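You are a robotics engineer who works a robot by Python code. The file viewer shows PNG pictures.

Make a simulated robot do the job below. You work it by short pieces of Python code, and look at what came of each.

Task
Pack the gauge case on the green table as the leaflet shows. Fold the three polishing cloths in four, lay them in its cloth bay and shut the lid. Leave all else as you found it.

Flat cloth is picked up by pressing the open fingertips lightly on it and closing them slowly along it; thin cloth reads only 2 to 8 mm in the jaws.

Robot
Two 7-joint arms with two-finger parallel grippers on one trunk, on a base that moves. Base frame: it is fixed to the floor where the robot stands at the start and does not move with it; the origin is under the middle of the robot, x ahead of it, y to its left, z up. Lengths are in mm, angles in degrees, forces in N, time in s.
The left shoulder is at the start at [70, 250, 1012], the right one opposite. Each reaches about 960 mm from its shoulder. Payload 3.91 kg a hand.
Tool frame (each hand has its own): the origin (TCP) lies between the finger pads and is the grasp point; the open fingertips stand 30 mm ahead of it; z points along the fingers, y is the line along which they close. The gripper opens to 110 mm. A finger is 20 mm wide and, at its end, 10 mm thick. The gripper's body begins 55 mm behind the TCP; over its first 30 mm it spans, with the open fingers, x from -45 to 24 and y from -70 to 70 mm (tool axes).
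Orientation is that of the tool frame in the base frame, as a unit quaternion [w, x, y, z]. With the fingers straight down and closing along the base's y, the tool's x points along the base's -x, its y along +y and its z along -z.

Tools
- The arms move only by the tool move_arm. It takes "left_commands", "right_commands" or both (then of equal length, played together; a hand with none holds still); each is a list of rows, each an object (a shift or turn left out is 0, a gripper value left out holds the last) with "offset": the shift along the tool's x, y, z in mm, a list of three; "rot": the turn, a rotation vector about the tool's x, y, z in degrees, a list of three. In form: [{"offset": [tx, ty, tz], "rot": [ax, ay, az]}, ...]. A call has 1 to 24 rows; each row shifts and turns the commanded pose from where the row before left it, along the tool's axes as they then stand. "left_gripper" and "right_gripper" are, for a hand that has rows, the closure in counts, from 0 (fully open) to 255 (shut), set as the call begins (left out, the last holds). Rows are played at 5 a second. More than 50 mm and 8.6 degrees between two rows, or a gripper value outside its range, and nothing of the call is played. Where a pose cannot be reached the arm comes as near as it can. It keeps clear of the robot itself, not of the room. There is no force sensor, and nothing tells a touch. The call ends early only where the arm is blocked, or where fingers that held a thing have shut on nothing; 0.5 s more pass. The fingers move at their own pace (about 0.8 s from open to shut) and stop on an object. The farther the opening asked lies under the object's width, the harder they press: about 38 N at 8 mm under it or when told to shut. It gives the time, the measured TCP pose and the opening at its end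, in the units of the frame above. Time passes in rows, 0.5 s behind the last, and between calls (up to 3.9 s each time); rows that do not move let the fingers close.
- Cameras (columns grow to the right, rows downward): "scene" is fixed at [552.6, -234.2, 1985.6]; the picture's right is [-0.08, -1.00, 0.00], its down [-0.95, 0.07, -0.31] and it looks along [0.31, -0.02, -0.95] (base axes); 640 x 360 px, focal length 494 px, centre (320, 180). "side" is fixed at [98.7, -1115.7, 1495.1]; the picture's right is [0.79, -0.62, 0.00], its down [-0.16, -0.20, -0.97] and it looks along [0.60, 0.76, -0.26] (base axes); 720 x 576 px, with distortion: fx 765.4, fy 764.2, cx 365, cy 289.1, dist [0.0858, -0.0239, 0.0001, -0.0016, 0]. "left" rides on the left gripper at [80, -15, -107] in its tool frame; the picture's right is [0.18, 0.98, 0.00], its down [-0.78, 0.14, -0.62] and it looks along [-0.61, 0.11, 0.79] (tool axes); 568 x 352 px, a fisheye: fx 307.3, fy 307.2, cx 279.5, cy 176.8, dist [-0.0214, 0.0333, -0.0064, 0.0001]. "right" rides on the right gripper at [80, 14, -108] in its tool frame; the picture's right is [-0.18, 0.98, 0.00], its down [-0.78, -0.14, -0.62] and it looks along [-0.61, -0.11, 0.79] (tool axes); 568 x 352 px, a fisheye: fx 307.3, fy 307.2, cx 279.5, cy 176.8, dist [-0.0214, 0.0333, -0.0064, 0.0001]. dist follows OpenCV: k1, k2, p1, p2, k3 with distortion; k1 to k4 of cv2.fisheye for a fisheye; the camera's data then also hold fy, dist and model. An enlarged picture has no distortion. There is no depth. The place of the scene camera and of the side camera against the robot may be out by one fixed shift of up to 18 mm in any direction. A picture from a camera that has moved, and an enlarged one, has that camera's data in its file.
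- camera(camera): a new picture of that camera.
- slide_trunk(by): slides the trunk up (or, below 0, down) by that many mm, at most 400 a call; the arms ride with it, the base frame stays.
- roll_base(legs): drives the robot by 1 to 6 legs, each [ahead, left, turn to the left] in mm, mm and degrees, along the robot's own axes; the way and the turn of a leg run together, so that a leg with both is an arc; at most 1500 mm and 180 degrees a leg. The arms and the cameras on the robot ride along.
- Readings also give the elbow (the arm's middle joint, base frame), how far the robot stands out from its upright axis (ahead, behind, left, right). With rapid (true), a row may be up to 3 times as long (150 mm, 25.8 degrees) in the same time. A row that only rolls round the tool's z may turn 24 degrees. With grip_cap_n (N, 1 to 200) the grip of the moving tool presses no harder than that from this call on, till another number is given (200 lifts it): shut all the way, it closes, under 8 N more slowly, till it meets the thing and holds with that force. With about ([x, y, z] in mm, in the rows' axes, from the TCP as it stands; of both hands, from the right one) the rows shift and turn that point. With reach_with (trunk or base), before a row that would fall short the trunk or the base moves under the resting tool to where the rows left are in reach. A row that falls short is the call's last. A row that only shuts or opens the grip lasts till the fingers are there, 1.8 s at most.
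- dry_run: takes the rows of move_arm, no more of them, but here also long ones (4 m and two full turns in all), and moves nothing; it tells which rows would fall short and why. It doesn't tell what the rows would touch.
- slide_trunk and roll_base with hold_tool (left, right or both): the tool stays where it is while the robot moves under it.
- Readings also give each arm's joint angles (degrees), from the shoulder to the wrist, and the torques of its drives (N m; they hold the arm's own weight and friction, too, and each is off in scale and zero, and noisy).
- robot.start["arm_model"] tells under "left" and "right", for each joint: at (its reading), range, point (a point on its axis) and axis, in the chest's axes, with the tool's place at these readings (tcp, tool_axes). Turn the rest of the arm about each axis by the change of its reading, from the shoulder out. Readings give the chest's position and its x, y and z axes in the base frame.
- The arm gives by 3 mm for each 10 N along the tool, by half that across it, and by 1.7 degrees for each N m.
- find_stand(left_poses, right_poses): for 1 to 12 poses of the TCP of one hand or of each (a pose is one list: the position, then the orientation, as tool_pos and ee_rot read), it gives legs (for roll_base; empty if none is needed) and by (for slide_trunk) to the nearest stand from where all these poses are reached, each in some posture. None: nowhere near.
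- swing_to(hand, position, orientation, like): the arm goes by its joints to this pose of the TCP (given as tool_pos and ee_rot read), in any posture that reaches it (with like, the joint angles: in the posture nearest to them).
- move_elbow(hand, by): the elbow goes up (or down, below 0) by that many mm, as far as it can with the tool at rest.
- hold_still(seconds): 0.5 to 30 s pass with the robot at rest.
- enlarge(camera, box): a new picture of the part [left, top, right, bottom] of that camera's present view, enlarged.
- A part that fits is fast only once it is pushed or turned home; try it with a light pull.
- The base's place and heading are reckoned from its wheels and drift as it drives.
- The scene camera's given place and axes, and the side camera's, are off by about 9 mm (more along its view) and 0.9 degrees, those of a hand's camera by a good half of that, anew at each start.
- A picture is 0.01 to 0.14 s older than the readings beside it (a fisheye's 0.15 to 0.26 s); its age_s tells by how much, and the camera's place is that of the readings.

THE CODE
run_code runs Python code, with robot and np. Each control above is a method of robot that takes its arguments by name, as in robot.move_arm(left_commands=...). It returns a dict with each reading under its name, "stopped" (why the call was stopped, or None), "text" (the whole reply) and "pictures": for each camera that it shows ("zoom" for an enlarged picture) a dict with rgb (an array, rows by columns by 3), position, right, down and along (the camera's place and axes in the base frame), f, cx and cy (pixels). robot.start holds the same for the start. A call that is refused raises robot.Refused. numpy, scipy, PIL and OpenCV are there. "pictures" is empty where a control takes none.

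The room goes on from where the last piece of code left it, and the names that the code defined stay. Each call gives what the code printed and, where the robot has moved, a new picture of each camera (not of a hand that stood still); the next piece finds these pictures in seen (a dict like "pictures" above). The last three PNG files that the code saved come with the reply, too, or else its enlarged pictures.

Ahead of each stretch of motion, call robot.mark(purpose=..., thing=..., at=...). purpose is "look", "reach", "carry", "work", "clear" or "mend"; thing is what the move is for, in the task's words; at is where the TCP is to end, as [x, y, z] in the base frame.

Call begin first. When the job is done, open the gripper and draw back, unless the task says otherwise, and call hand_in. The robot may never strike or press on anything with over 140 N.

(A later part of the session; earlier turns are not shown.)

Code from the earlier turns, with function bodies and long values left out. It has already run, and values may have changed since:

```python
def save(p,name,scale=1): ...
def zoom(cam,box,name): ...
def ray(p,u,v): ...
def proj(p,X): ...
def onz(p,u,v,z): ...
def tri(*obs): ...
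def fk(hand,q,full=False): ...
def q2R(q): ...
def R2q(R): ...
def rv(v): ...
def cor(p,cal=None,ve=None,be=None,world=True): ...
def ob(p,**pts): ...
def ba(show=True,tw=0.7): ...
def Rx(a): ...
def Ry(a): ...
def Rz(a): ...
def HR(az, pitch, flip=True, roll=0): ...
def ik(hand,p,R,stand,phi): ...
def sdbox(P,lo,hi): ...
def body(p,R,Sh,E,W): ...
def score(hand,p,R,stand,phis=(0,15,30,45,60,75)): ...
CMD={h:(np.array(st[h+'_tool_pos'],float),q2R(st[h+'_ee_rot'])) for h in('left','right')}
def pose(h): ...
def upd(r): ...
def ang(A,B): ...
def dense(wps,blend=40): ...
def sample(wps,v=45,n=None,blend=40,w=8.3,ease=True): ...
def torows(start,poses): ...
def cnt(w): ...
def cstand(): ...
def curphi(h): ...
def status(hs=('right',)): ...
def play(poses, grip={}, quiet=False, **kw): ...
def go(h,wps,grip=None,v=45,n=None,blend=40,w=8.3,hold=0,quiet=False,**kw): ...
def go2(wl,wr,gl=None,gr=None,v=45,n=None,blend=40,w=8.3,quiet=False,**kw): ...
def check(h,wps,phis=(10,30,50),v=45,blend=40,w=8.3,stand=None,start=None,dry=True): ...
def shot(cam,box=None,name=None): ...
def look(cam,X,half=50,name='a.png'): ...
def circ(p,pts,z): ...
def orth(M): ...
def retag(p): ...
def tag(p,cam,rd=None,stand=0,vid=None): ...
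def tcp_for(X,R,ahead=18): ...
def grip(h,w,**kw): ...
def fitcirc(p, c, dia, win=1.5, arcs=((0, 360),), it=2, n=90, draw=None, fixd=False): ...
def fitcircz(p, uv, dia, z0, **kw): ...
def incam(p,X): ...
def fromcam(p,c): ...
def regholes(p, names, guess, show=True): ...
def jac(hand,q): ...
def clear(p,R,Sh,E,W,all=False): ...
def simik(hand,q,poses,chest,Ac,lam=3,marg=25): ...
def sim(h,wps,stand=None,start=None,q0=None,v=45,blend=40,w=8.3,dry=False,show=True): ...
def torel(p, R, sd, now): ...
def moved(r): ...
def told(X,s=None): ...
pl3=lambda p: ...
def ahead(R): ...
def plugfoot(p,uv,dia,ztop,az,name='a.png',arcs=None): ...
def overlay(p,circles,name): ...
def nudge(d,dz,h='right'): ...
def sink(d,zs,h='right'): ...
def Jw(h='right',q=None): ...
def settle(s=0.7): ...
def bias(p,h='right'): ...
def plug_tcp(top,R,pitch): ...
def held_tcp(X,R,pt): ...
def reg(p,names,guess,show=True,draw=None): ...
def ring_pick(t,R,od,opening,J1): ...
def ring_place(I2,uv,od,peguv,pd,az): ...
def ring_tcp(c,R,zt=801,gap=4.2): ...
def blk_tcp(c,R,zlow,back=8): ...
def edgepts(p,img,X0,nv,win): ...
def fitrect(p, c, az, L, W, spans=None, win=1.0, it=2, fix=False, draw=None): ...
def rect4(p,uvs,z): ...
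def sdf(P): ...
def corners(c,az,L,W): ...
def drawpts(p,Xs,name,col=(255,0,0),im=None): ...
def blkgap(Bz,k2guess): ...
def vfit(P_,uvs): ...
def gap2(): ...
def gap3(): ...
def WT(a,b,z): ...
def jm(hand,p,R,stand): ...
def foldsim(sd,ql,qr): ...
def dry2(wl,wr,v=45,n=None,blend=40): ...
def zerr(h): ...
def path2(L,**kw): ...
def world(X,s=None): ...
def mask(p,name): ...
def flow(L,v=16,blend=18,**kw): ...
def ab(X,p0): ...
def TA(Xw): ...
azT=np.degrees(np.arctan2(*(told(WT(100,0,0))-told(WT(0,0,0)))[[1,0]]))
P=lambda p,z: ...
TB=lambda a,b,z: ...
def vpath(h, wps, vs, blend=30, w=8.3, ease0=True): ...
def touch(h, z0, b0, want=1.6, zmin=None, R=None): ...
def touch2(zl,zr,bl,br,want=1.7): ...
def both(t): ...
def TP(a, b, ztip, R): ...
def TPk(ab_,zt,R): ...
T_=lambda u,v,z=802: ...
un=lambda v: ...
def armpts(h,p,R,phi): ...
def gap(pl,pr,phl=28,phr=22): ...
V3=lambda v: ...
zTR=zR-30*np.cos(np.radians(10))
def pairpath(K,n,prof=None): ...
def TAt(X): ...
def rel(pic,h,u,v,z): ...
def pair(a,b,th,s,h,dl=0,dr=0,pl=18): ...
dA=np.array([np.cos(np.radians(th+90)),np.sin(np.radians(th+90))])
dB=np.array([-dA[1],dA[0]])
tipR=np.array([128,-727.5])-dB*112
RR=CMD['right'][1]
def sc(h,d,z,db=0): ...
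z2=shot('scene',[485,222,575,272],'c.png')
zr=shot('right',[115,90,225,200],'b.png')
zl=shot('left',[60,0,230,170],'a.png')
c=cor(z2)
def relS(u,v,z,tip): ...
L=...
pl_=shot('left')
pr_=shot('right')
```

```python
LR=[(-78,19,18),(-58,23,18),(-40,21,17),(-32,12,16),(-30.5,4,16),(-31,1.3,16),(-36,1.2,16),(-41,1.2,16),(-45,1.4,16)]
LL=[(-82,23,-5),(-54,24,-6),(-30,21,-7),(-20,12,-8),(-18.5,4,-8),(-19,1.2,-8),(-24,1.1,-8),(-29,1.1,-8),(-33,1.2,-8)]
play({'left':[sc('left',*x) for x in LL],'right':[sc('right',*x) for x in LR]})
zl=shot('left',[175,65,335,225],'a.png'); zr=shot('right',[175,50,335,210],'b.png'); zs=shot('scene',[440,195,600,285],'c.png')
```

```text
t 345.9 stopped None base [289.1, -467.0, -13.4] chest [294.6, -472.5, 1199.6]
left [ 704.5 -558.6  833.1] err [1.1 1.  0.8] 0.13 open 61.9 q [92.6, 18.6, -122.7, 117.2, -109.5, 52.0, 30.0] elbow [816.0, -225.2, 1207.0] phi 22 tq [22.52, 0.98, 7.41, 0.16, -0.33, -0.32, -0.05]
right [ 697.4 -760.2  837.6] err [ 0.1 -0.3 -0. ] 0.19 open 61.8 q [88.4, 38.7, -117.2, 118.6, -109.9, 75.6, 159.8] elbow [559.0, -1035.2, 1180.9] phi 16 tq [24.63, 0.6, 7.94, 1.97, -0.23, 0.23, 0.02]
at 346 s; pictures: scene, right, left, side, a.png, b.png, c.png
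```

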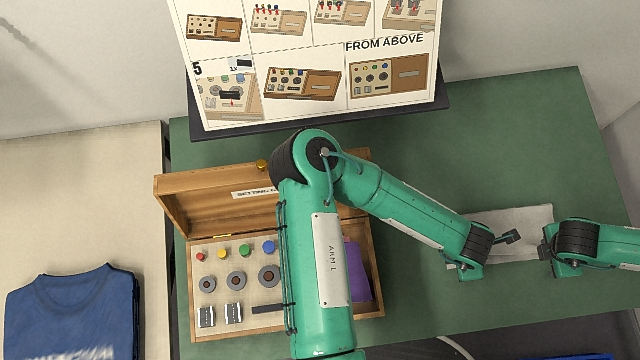

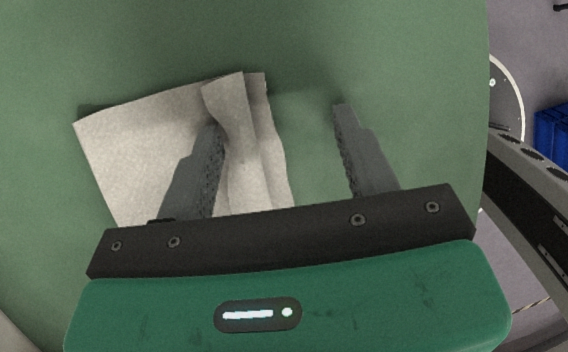

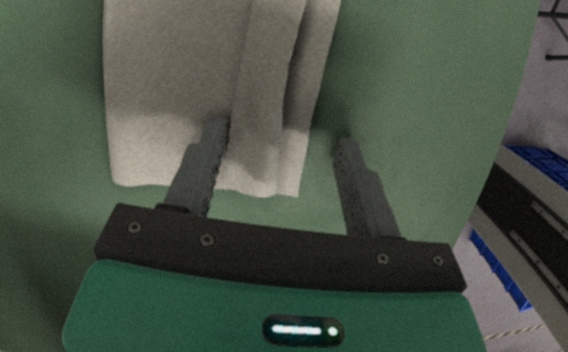

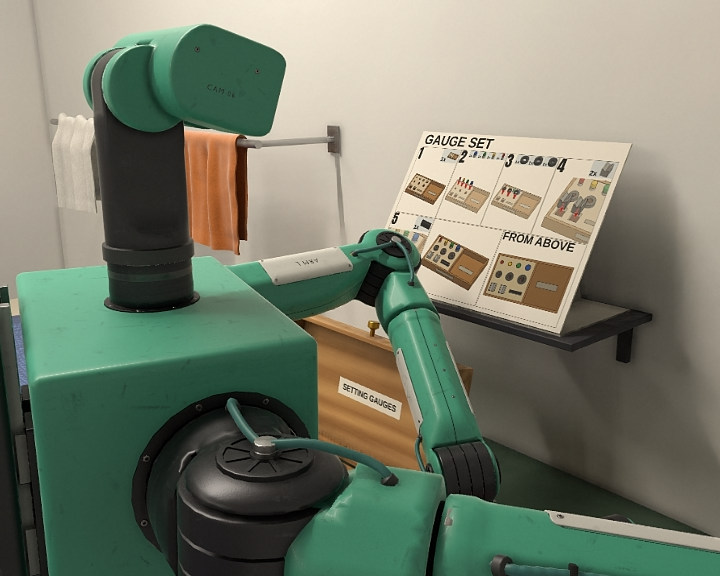

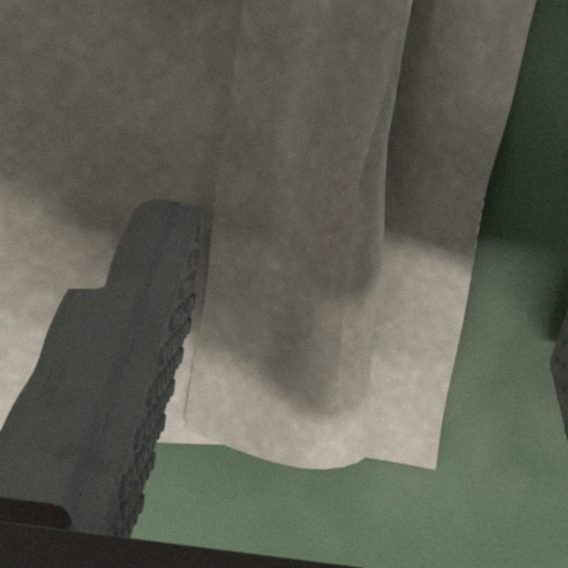

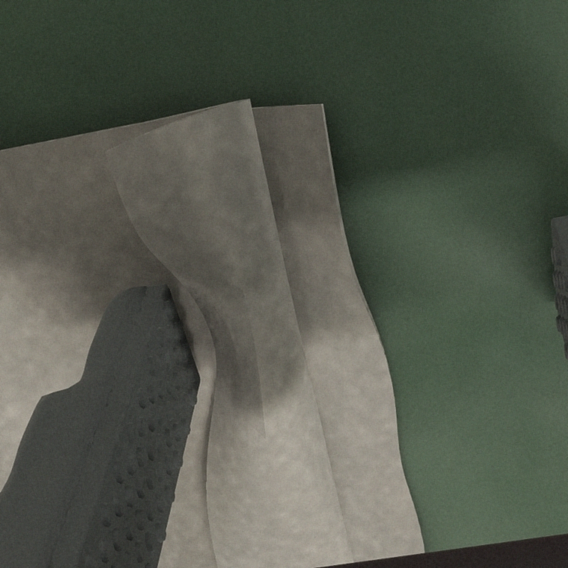

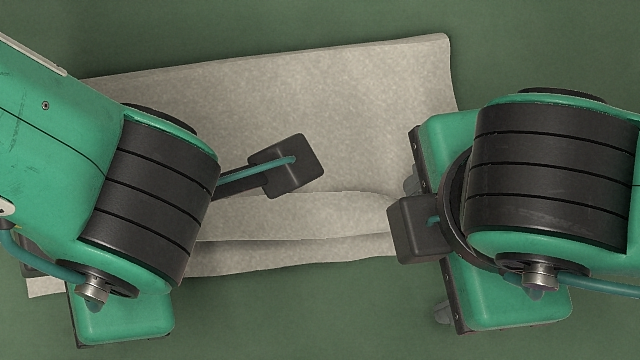

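```python
play({'left':[sc('left',-33-d,1.2+z,-8) for d,z in [(2.5,1.5),(5,4),(7,6.5)]],'right':[sc('right',-45-d,1.4+z,16) for d,z in [(2.5,1.5),(5,4),(7,6.5)]]})
zl=shot('left',[175,65,335,225],'a.png'); zr=shot('right',[175,50,335,210],'b.png'); zs=shot('scene',[440,195,600,285],'c.png')
```

```text
t 347.1 stopped None base [289.1, -467.0, -13.4] chest [294.5, -472.4, 1199.6]
left [ 697.2 -558.6  838.8] err [ 0.8  1.2 -0. ] 0.13 open 61.9 q [93.0, 18.5, -122.2, 118.5, -109.7, 52.8, 31.3] elbow [816.1, -225.9, 1208.9] phi 21 tq [23.1, 1.27, 7.53, 0.16, -0.13, -0.34, -0.09]
right [ 690.7 -760.6  844.1] err [ 0.4 -0.5 -0. ] 0.28 open 61.8 q [88.8, 39.4, -117.0, 120.1, -109.8, 76.2, 160.4] elbow [556.0, -1037.8, 1183.9] phi 15 tq [23.34, 0.15, 7.9, 2.46, -0.13, 0.24, 0.08]
at 347 s; pictures: scene, right, left, side, a.png, b.png, c.png
```

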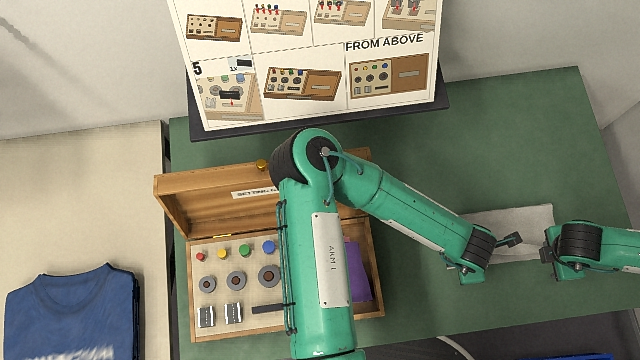

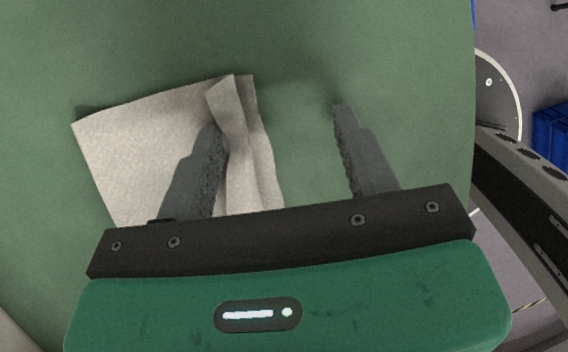

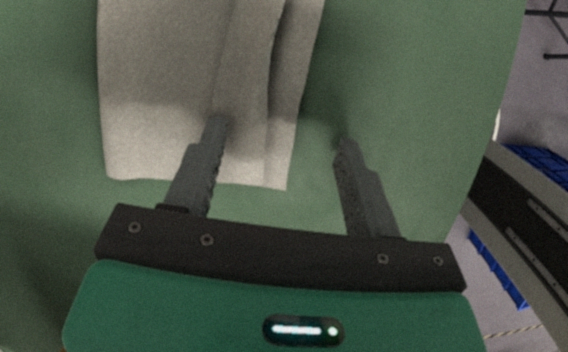

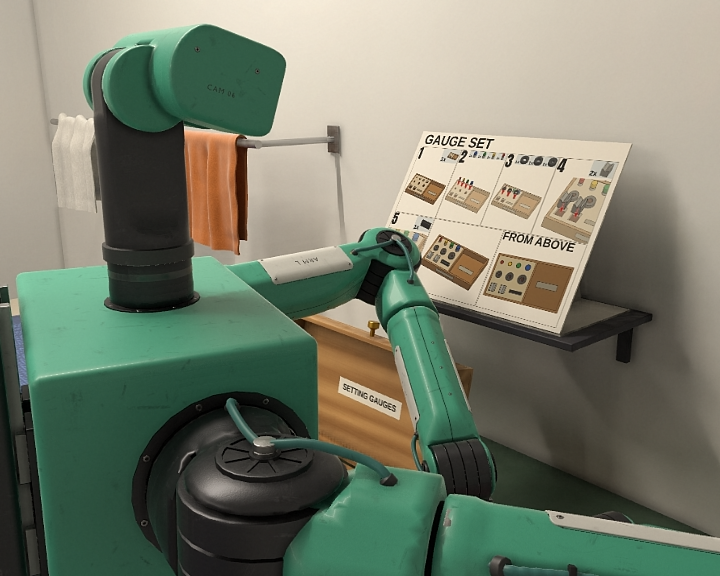

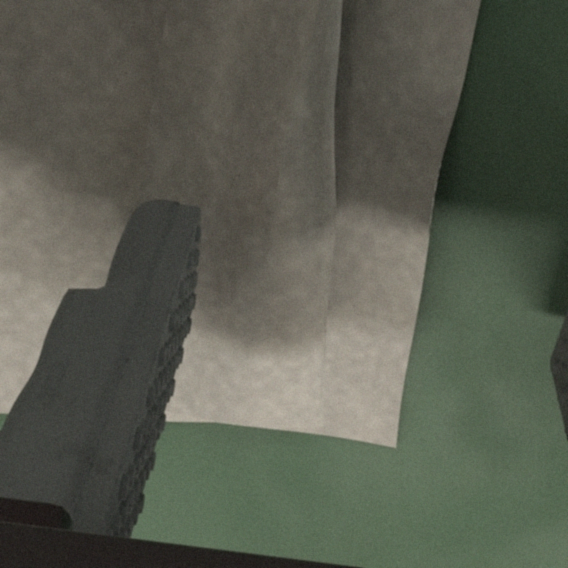

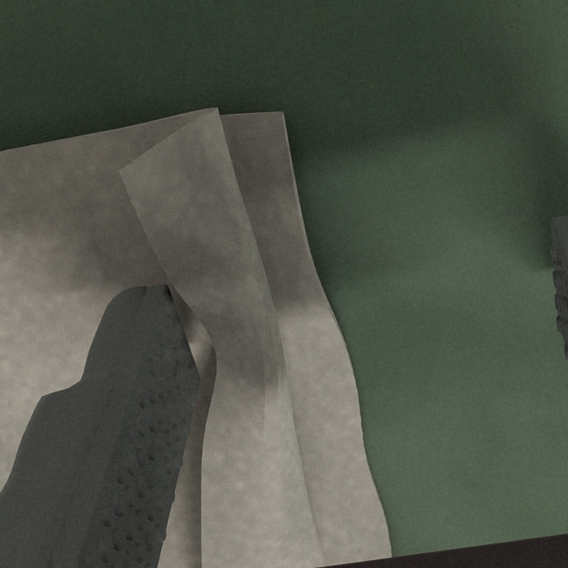

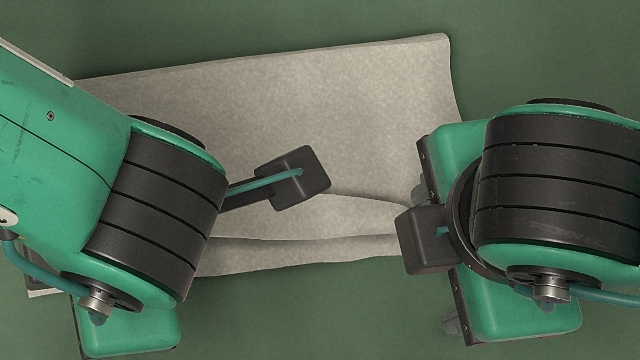

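```python
LR=[(-56,10),(-61,11.5),(-67,12),(-73,11),(-78,9)]
LL=[(-40,12,-8),(-40,22,-4),(-40,34,0),(-40,44,4),(-40,50,6)]
play({'left':[sc('left',*x) for x in LL],'right':[sc('right',d,z,16) for d,z in LR]}); settle(0.5)
pl_=shot('left'); pr_=shot('right'); save(pl_,'a.png',2); save(pr_,'b.png',2); zs=shot('scene',[440,195,600,285],'c.png')
```

```text
t 348.5 stopped None base [289.1, -467.0, -13.4] chest [294.3, -472.5, 1199.6]
left [ 696.8 -544.4  882.1] err [0.9 1.4 1. ] 0.13 open 61.9 q [97.9, 21.6, -120.5, 122.9, -105.1, 54.2, 30.0] elbow [813.0, -203.9, 1242.0] phi 22 tq [22.02, 1.42, 7.98, -1.03, -0.03, -0.19, -0.06]
right [ 664.6 -761.5  845.3] err [ 0.3 -0.6  0.1] 0.28 open 61.8 q [89.2, 41.0, -118.5, 124.4, -111.6, 76.4, 163.2] elbow [547.2, -1045.0, 1186.1] phi 16 tq [22.77, 1.55, 7.3, 2.04, -0.04, 0.13, -0.08]
at 349 s; pictures: scene, right, left, side, a.png, b.png, c.png
```

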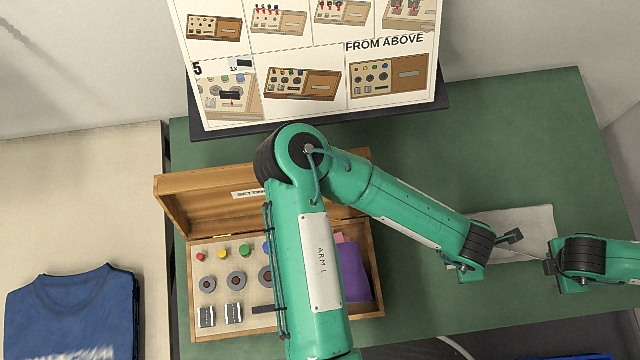

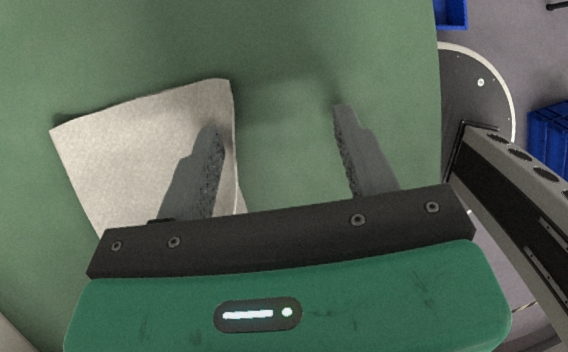

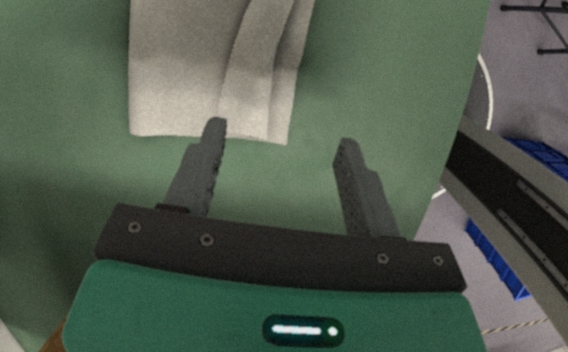

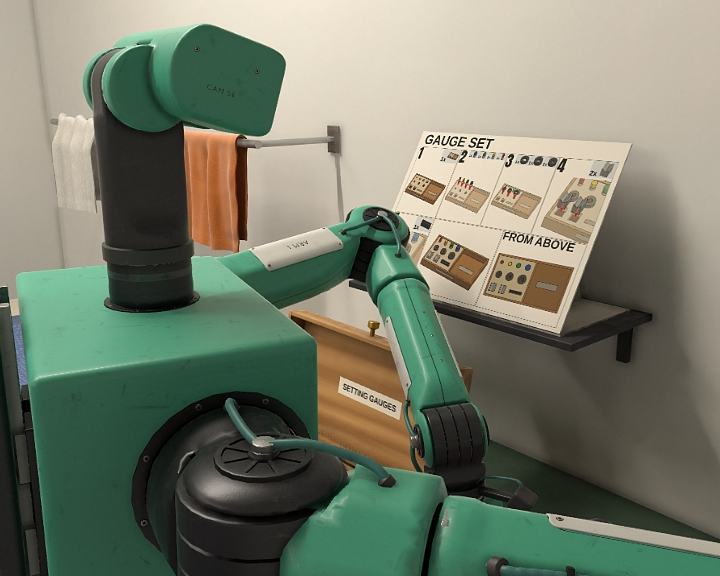

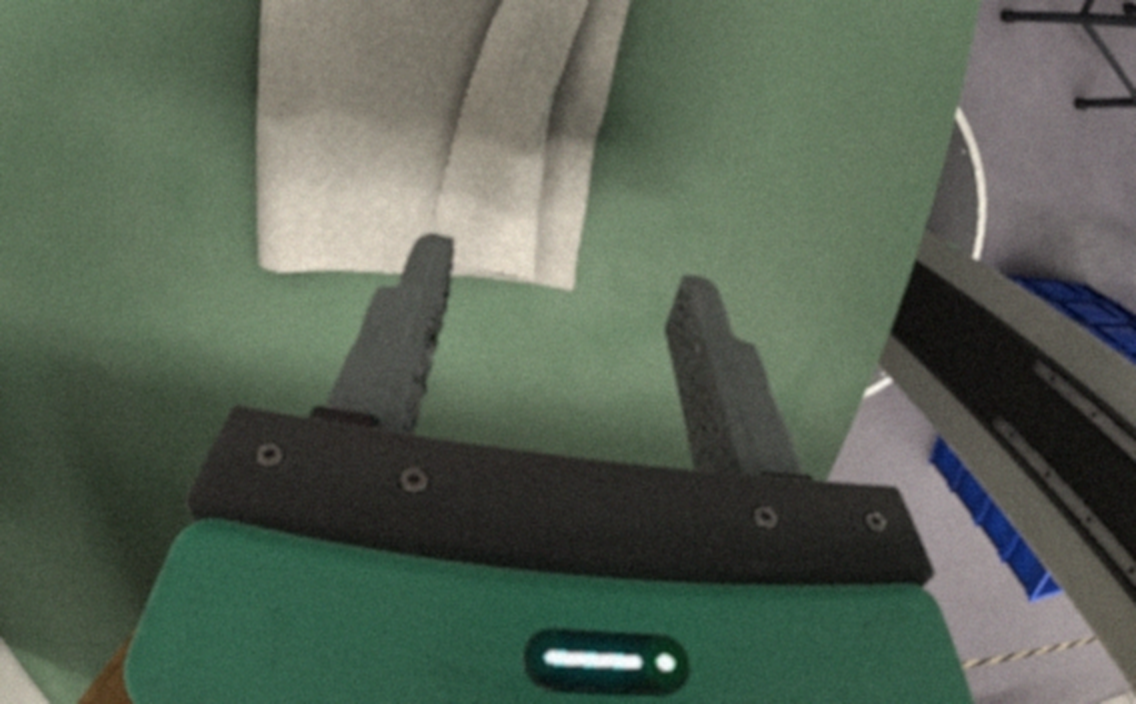

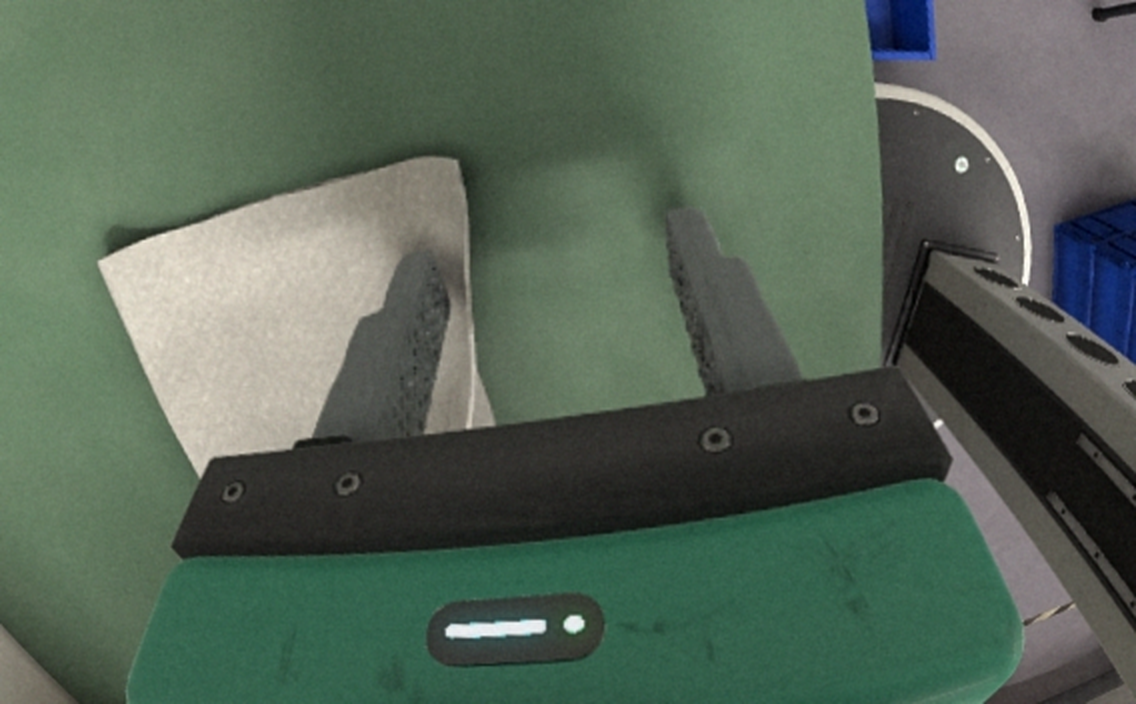

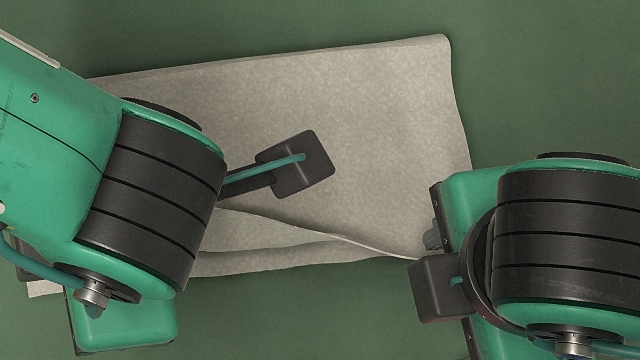

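```python
dbs=[24,38,56,76,96,116,134,148,156]
LR=[(-76+min(i,3)*1.0,10,db) for i,db in enumerate(dbs)]
LL=[(-40,50+(db-16)*0.25,6+(db-16)*0.95) for db in dbs]
psl=[sc('left',*x) for x in LL]; psr=[sc('right',*x) for x in LR]
sim('left',psl,blend=0); sim('right',psr,blend=0); print([gap(a,b,21,17) for a,b in list(zip(psl,psr))[::4]])
t=robot.dry_run(left_commands=torows(CMD['left'],psl),right_commands=torows(CMD['right'],psr))['text']; print(t)
```

```text
left rows 5 err 0.0 jmargin [ 68.  47.  23.   7.  57.  57. 143.] end q [ 102.   45. -123.  137. -106.   58.   19.] elbow [ 766.  -49. 1251.] 
    {'lid': (83, 'grip', 3)}
right rows 5 err 0.0 jmargin [85. 47. 33. 20. 47. 16.  1.] end q [  66.   24.  -94.  120. -117.   99.  171.] elbow [ 602. -953. 1049.] 
    {}
[(39, 'cam', 'wrist'), (34, 'cam', 'wrist'), (32, 'cam', 'wrist')]
every row is in reach
at 349 s; pictures: scene, side
```

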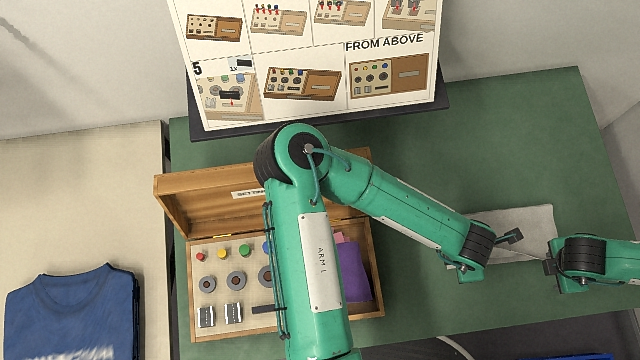

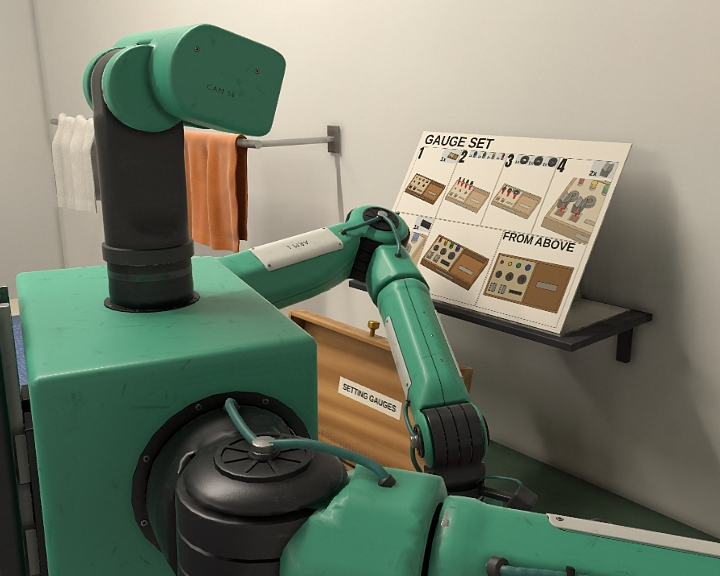

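```python
def scy(d,z,db,psi):
    f=tipR+(d+36)*dA+db*dB; c_,s_=np.cos(np.radians(psi)),np.sin(np.radians(psi))
    tip=f-36*(c_*dA+s_*dB); R_=Rz(psi)@RR
    return (TPk(tip,zTR+z,R_),R_)
psr=[scy(d,z,db,min(22,3.5*(i+1))) for i,(d,z,db) in enumerate(LR)]
sim('right',psr,blend=0); print([gap(a,b,21,17) for a,b in list(zip(psl,psr))[::4]])
t=robot.dry_run(left_commands=torows(CMD['left'],psl),right_commands=torows(CMD['right'],psr))['text']; print(t)
if 'every row' in t:
    play({'left':psl,'right':psr}); settle(0.5)
    pl_=shot('left'); pr_=shot('right'); save(pl_,'a.png',2); save(pr_,'b.png',2); zs=shot('scene',[420,195,600,295],'c.png')
```

```text
right rows 5 err 0.0 jmargin [84. 48. 32. 19. 48. 27. 13.] end q [  77.   25. -106.  122. -116.   88.  154.] elbow [ 618. -965. 1113.] 
    {}
[(42, 'cam', 'wrist'), (49, 'cam', 'wrist'), (51, 'cam', 'wrist')]
every row is in reach
t 351.9 stopped None base [289.1, -467.0, -13.4] chest [294.5, -471.0, 1200.2]
left [ 692.  -411.3  916.5] err [-0.   1.6  0.4] 0.11 open 61.9 q [104.6, 44.2, -125.9, 137.7, -106.2, 55.7, 20.1] elbow [761.9, -52.1, 1264.0] phi 22 tq [18.03, -1.04, 7.14, -0.85, -0.09, -0.28, -0.12]
right [ 666.8 -634.4  846.4] err [0.6 0.2 0.2] 0.42 open 61.8 q [86.7, 22.0, -115.5, 122.4, -112.1, 79.0, 158.6] elbow [635.3, -948.0, 1169.9] phi 12 tq [24.3, 0.9, 8.34, 2.69, -0.18, 0.22, -0.03]
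at 352 s; pictures: scene, right, left, side, a.png, b.png, c.png
```

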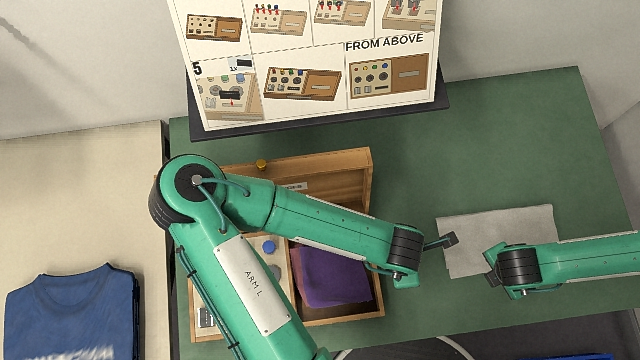

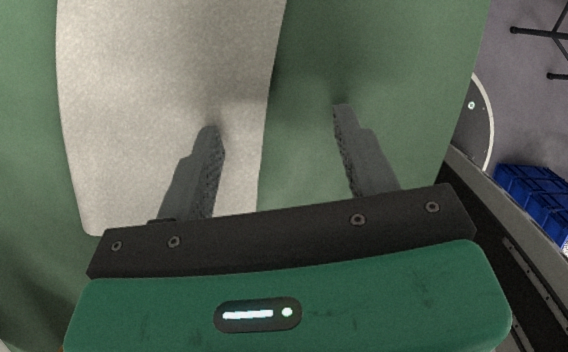

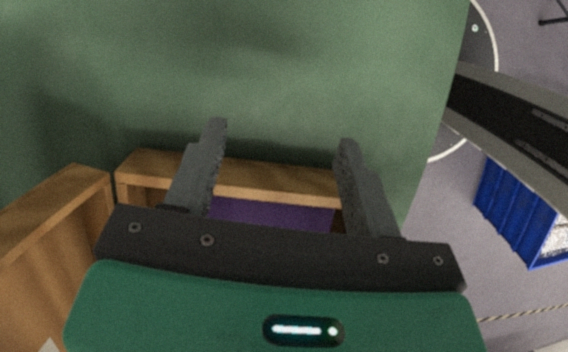

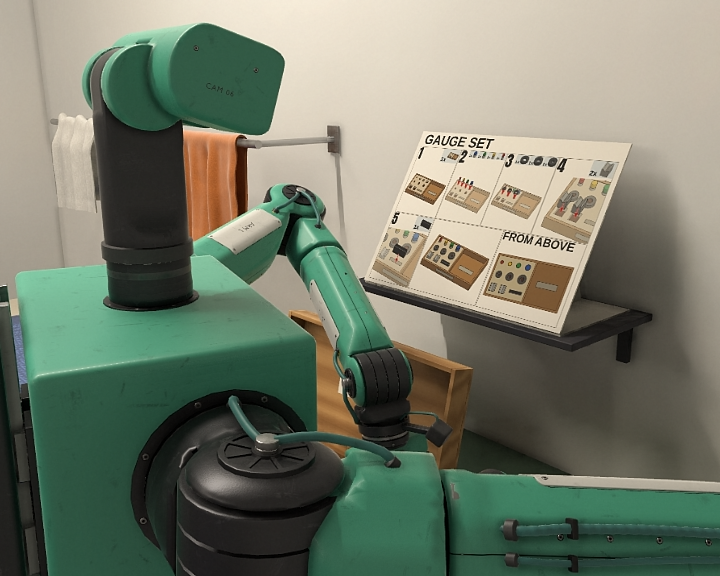

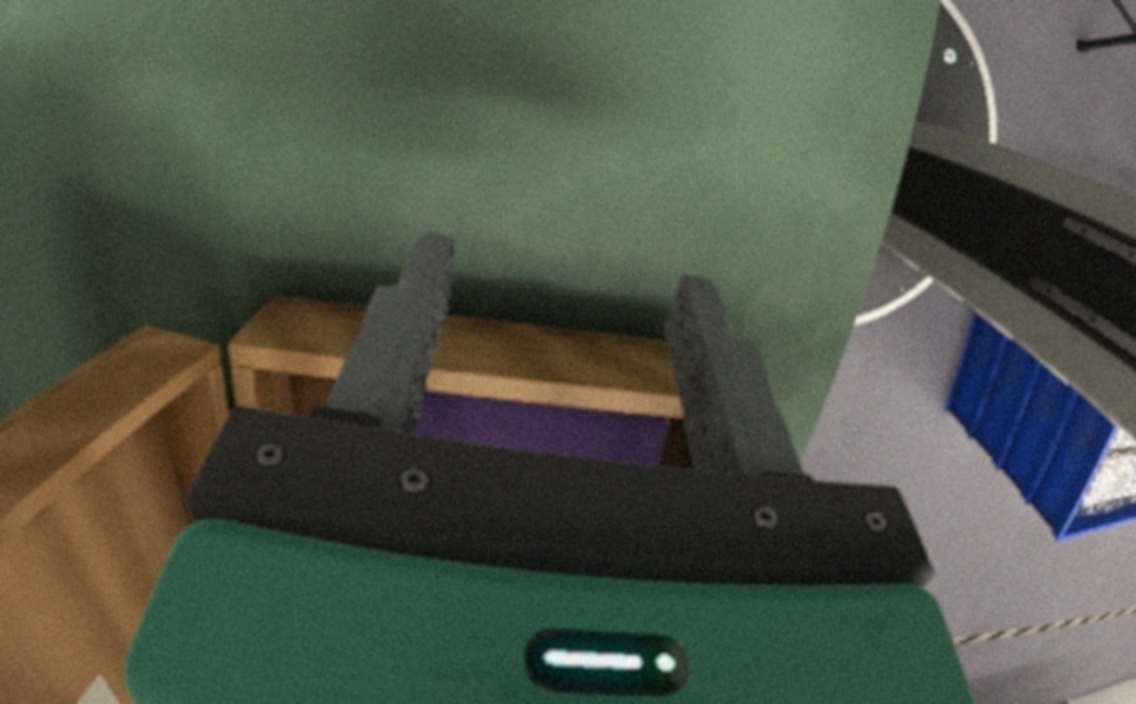

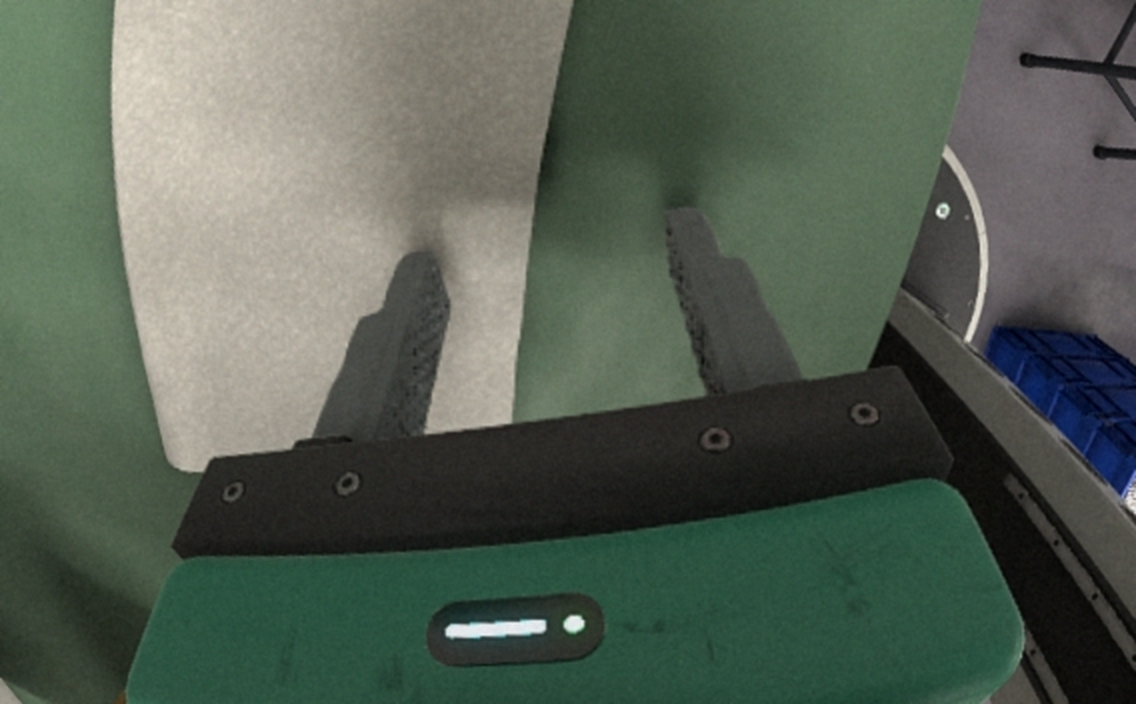

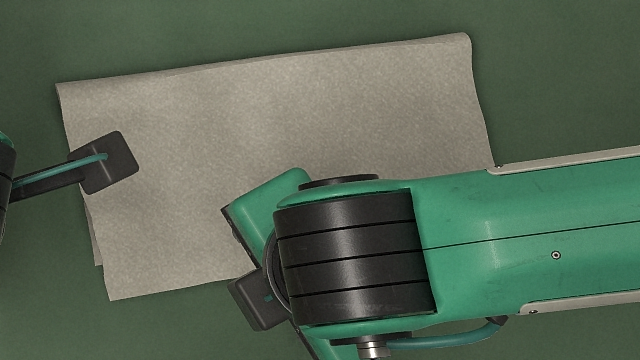

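```python
cs=cor(zs); T_=lambda u,v,z=803:TA(onz(cs,u,v,z))
sL,sR,lL,tL=T_(55,84,810),T_(470,34,812),T_(95,265),T_(109,300); print(sL,sR,lL,tL,T_(260,60,812))
mid=(sL+sR)/2; dS=(sL-sR)/np.linalg.norm(sL-sR); nS=np.array([dS[1],-dS[0]]); azS=np.degrees(np.arctan2(nS[1],nS[0])); print(mid,azS,np.linalg.norm(sL-sR))
cG=mid-78*nS; pc=TB(cG[0],cG[1],0); RP=HR(azS+azT,0); print(cG)
w_l=[(TB(110,-600,915),HR(-40,4)),(P(pc,890),RP),(P(pc,858),RP)]
w_r=[(scy(-73,45,140,22)[0],scy(-73,45,140,22)[1]),(TB(100,-960,950),HR(-60,0))]
sim('left',w_l); sim('right',w_r); dry2(w_l,w_r,blend=25); n=14
print([gap(a,b,21,15)[0] for a,b in zip(sample([CMD['left']]+w_l,n=n,blend=25),sample([CMD['right']]+w_r,n=n,blend=25))])
```

```text
[ 204.1 -580.5] [ 200.  -862.6] [  83.5 -583.4] [  60.3 -587.6] [ 201.4 -719. ]
[ 202.1 -721.5] -0.8326698251344115 282.12979282592613
[ 124.1 -720.4]
left rows 13 err 0.0 jmargin [68. 28. 24.  8. 58. 44. 62.] end q [  88.    5. -111.   96.  -94.   69.  110.] elbow [ 812. -323. 1179.] 
    {'lid': (55, 'upper', 12), 'shelf': (67, 'upper', 12), 'leaflet': (79, 'upper', 12)}
right rows 8 err 0.0 jmargin [73. 49. 35. 18. 54. 34. 16.] end q [  97.   61. -109.  113.  -91.   77.   98.] elbow [  432. -1109.  1222.] 
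    {}
dry2 13 every row is in reach
[46, 47, 56, 67, 68, 72, 77, 85, 82, 82, 81, 85, 97, 114]
at 352 s; pictures: scene, side
```

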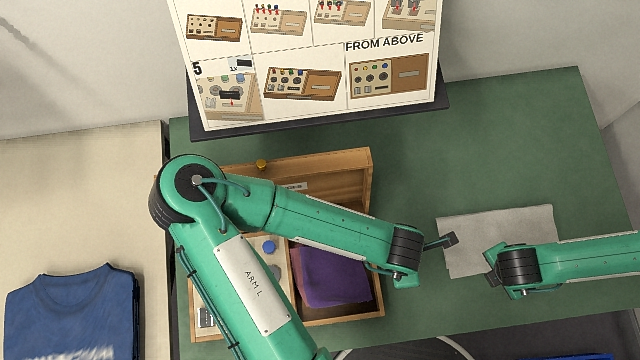

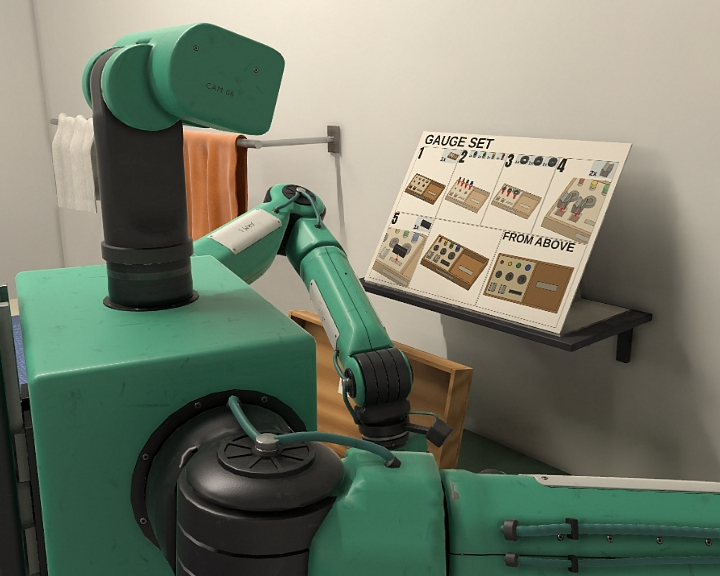

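```python
robot.mark(purpose='reach',thing='grey polishing cloth',at=[float(x) for x in P(pc,828)])
go2(w_l,w_r,gl=49,blend=25); settle(0.5); bl=zerr('left')
pl_=shot('left'); pr_=shot('right'); save(pl_,'a.png',2); zs=shot('scene',[420,195,600,295],'c.png')
```

```text
t 356.1 stopped None base [289.1, -467.0, -13.4] chest [294.2, -473.5, 1202.6]
left [ 736.5 -659.8  858. ] err [1.4 1.2 0. ] 0.33 open 48.8 q [89.2, 4.7, -112.1, 96.6, -94.1, 68.3, 109.8] elbow [809.1, -323.3, 1189.9] phi 15 tq [25.1, 1.62, 9.22, -1.65, -0.08, -0.25, -0.01]
right [ 728.4 -902.4  950.3] err [-0.3 -0.7  0.3] 0.26 open 61.8 q [100.1, 59.9, -111.9, 112.8, -90.9, 75.7, 98.7] elbow [430.0, -1108.1, 1232.9] phi 12 tq [21.22, -1.72, 9.16, -0.4, -0.04, 0.0, 0.01]
at 357 s; pictures: scene, right, left, side, a.png, c.png
```

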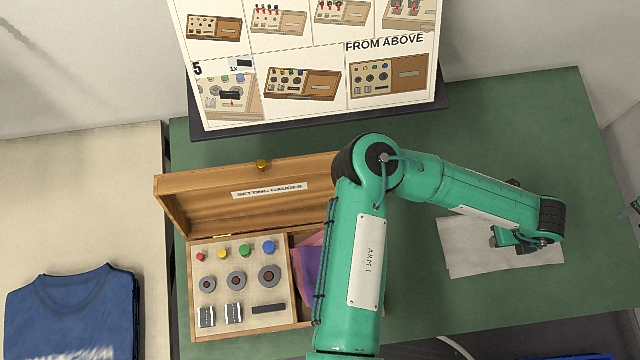

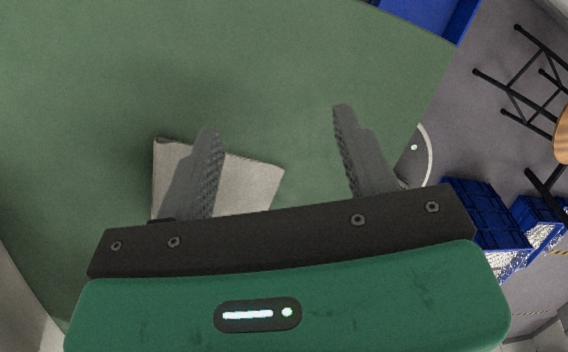

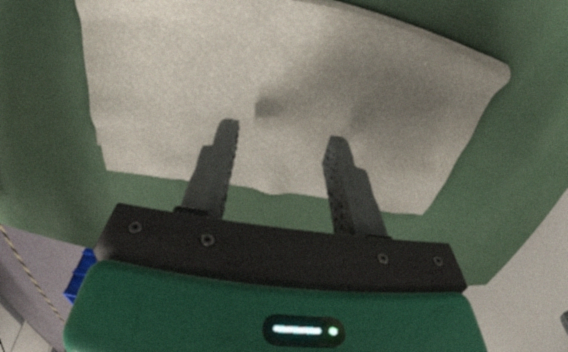

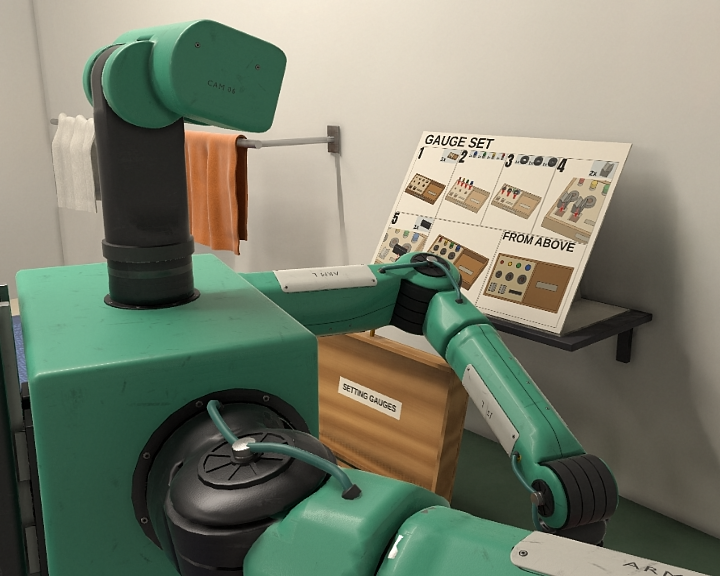

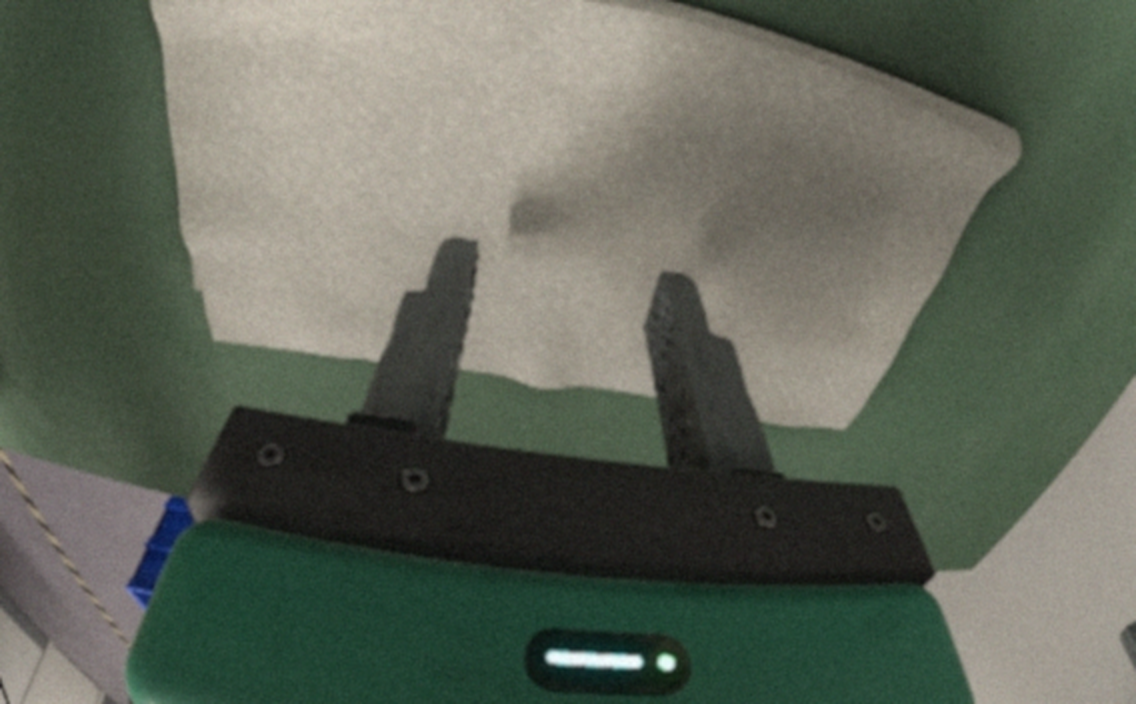

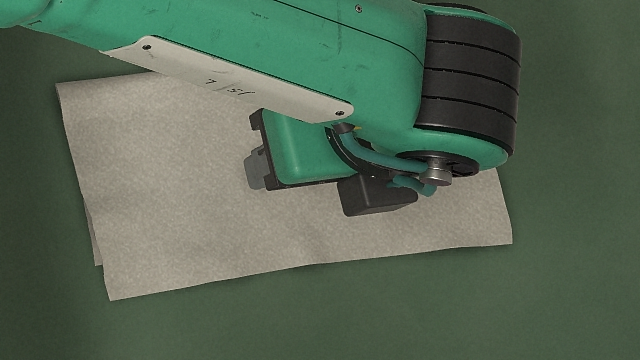

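```python
c=pl3(pl_); b_=bias(pl_,'left')*[1,1,0]; xa=RP@[1,0,0]; xb=np.array([-xa[1],xa[0],0])
for k,(u,v,z) in {'topFL':(214,340,799),'lowFL':(193,289,798),'topFR':(846,430,799),'frontM':(600,386,799),'midL':(176,170,800),'midR':(935,290,800),'spR':(1021,140,812),'spM':(680,2,812),'L2':(152,5,803)}.items():
    X=onz(c,u/2,v/2,z)-b_-pc; print(k,round(X@xa,1),round(X@xb,1))
```

```text
topFL -62.8 128.6
lowFL -40.5 134.8
topFR -63.2 -135.5
frontM -57.0 -24.0
midL 8.7 133.7
midR 10.7 -139.2
spR 76.3 -135.0
spM 79.9 -14.8
L2 65.1 137.4
at 357 s; pictures: none, as the robot has not moved
```

```python
pc=pc-2.5*xb
play({'left':[(P(pc,z),RP) for z in (847,837,831,828.5,827.5)]},quiet=True)
e=zerr('left')-bl; print(e)
if e<1.25: print(touch('left',827.5-(1.7-max(e,0)),bl,want=1.7,zmin=822))
robot.mark(purpose='work',thing='grey polishing cloth',at=[float(x) for x in CMD['left'][0]])
grip('left',0,grip_cap_n=7.5)
pl_=shot('left'); save(pl_,'a.png',2); zs=shot('scene',[420,195,600,295],'c.png')
```

```text
1.9491267514663377
t 361.3 stopped None base [289.1, -467.0, -13.4] chest [293.8, -473.6, 1199.8]
left [ 736.9 -662.6  829.6] err [1.6 0.9 2.1] 0.31 open 2.3 q [87.4, 3.6, -114.1, 94.5, -95.3, 66.1, 109.8] elbow [807.1, -330.0, 1173.2] phi 16 tq [22.3, 1.69, 6.37, -1.26, -0.02, 0.03, -0.07]
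at 361 s; pictures: scene, left, side, a.png, c.png
```

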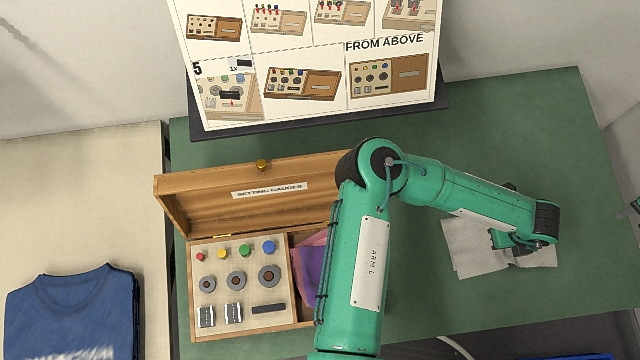

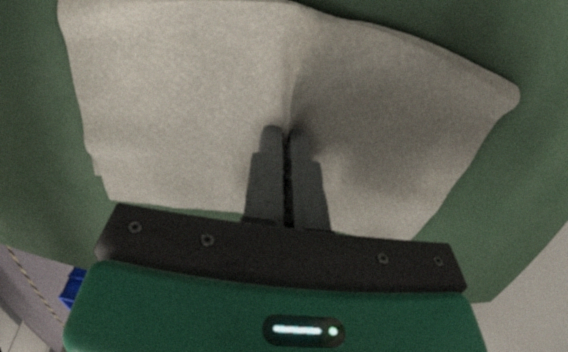

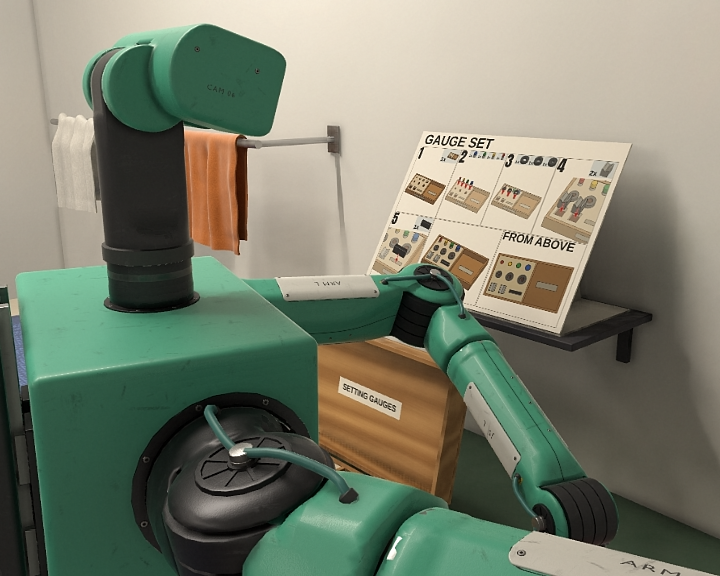

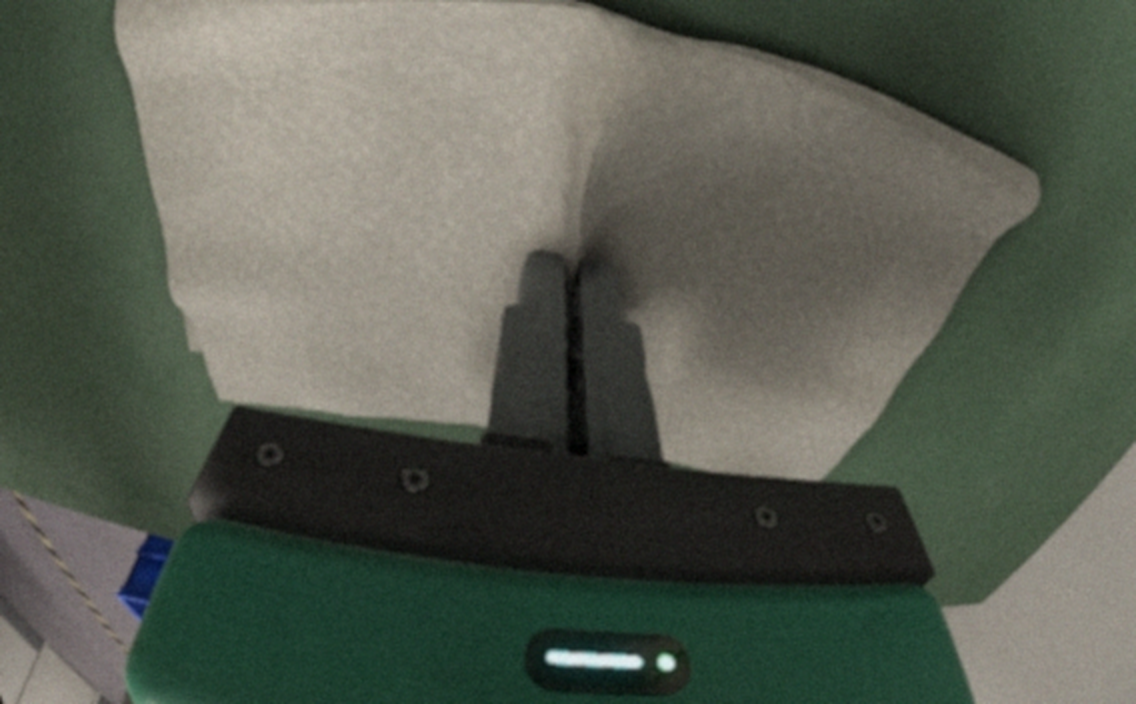

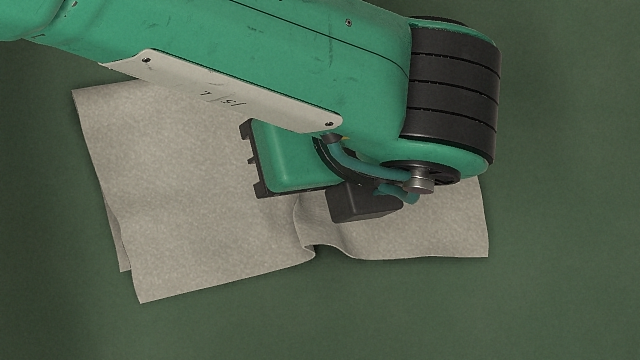

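```python
zl=shot('scene',[490,245,540,280],'b.png')
robot.mark(purpose='carry',thing='grey polishing cloth',at=[float(x) for x in P(pc,900)])
play({'left':[(P(pc,z),RP) for z in (827.5,828,831,838,850,864,878,890,897)]},{'left':0},grip_cap_n=30)
pl_=shot('left'); save(pl_,'a.png',2); zs=shot('scene',[450,215,580,290],'c.png')
```

```text
t 363.7 stopped None base [289.1, -467.0, -13.4] chest [294.1, -473.7, 1199.7]
left [ 737.4 -662.3  897.9] err [2.1 1.2 0.9] 0.34 open 2.1 q [92.8, 5.4, -109.4, 98.3, -90.3, 70.7, 109.7] elbow [810.1, -318.9, 1213.0] phi 16 tq [25.08, 2.29, 9.41, -1.49, 0.06, -0.1, -0.09]
at 364 s; pictures: scene, left, side, b.png, a.png, c.png
```

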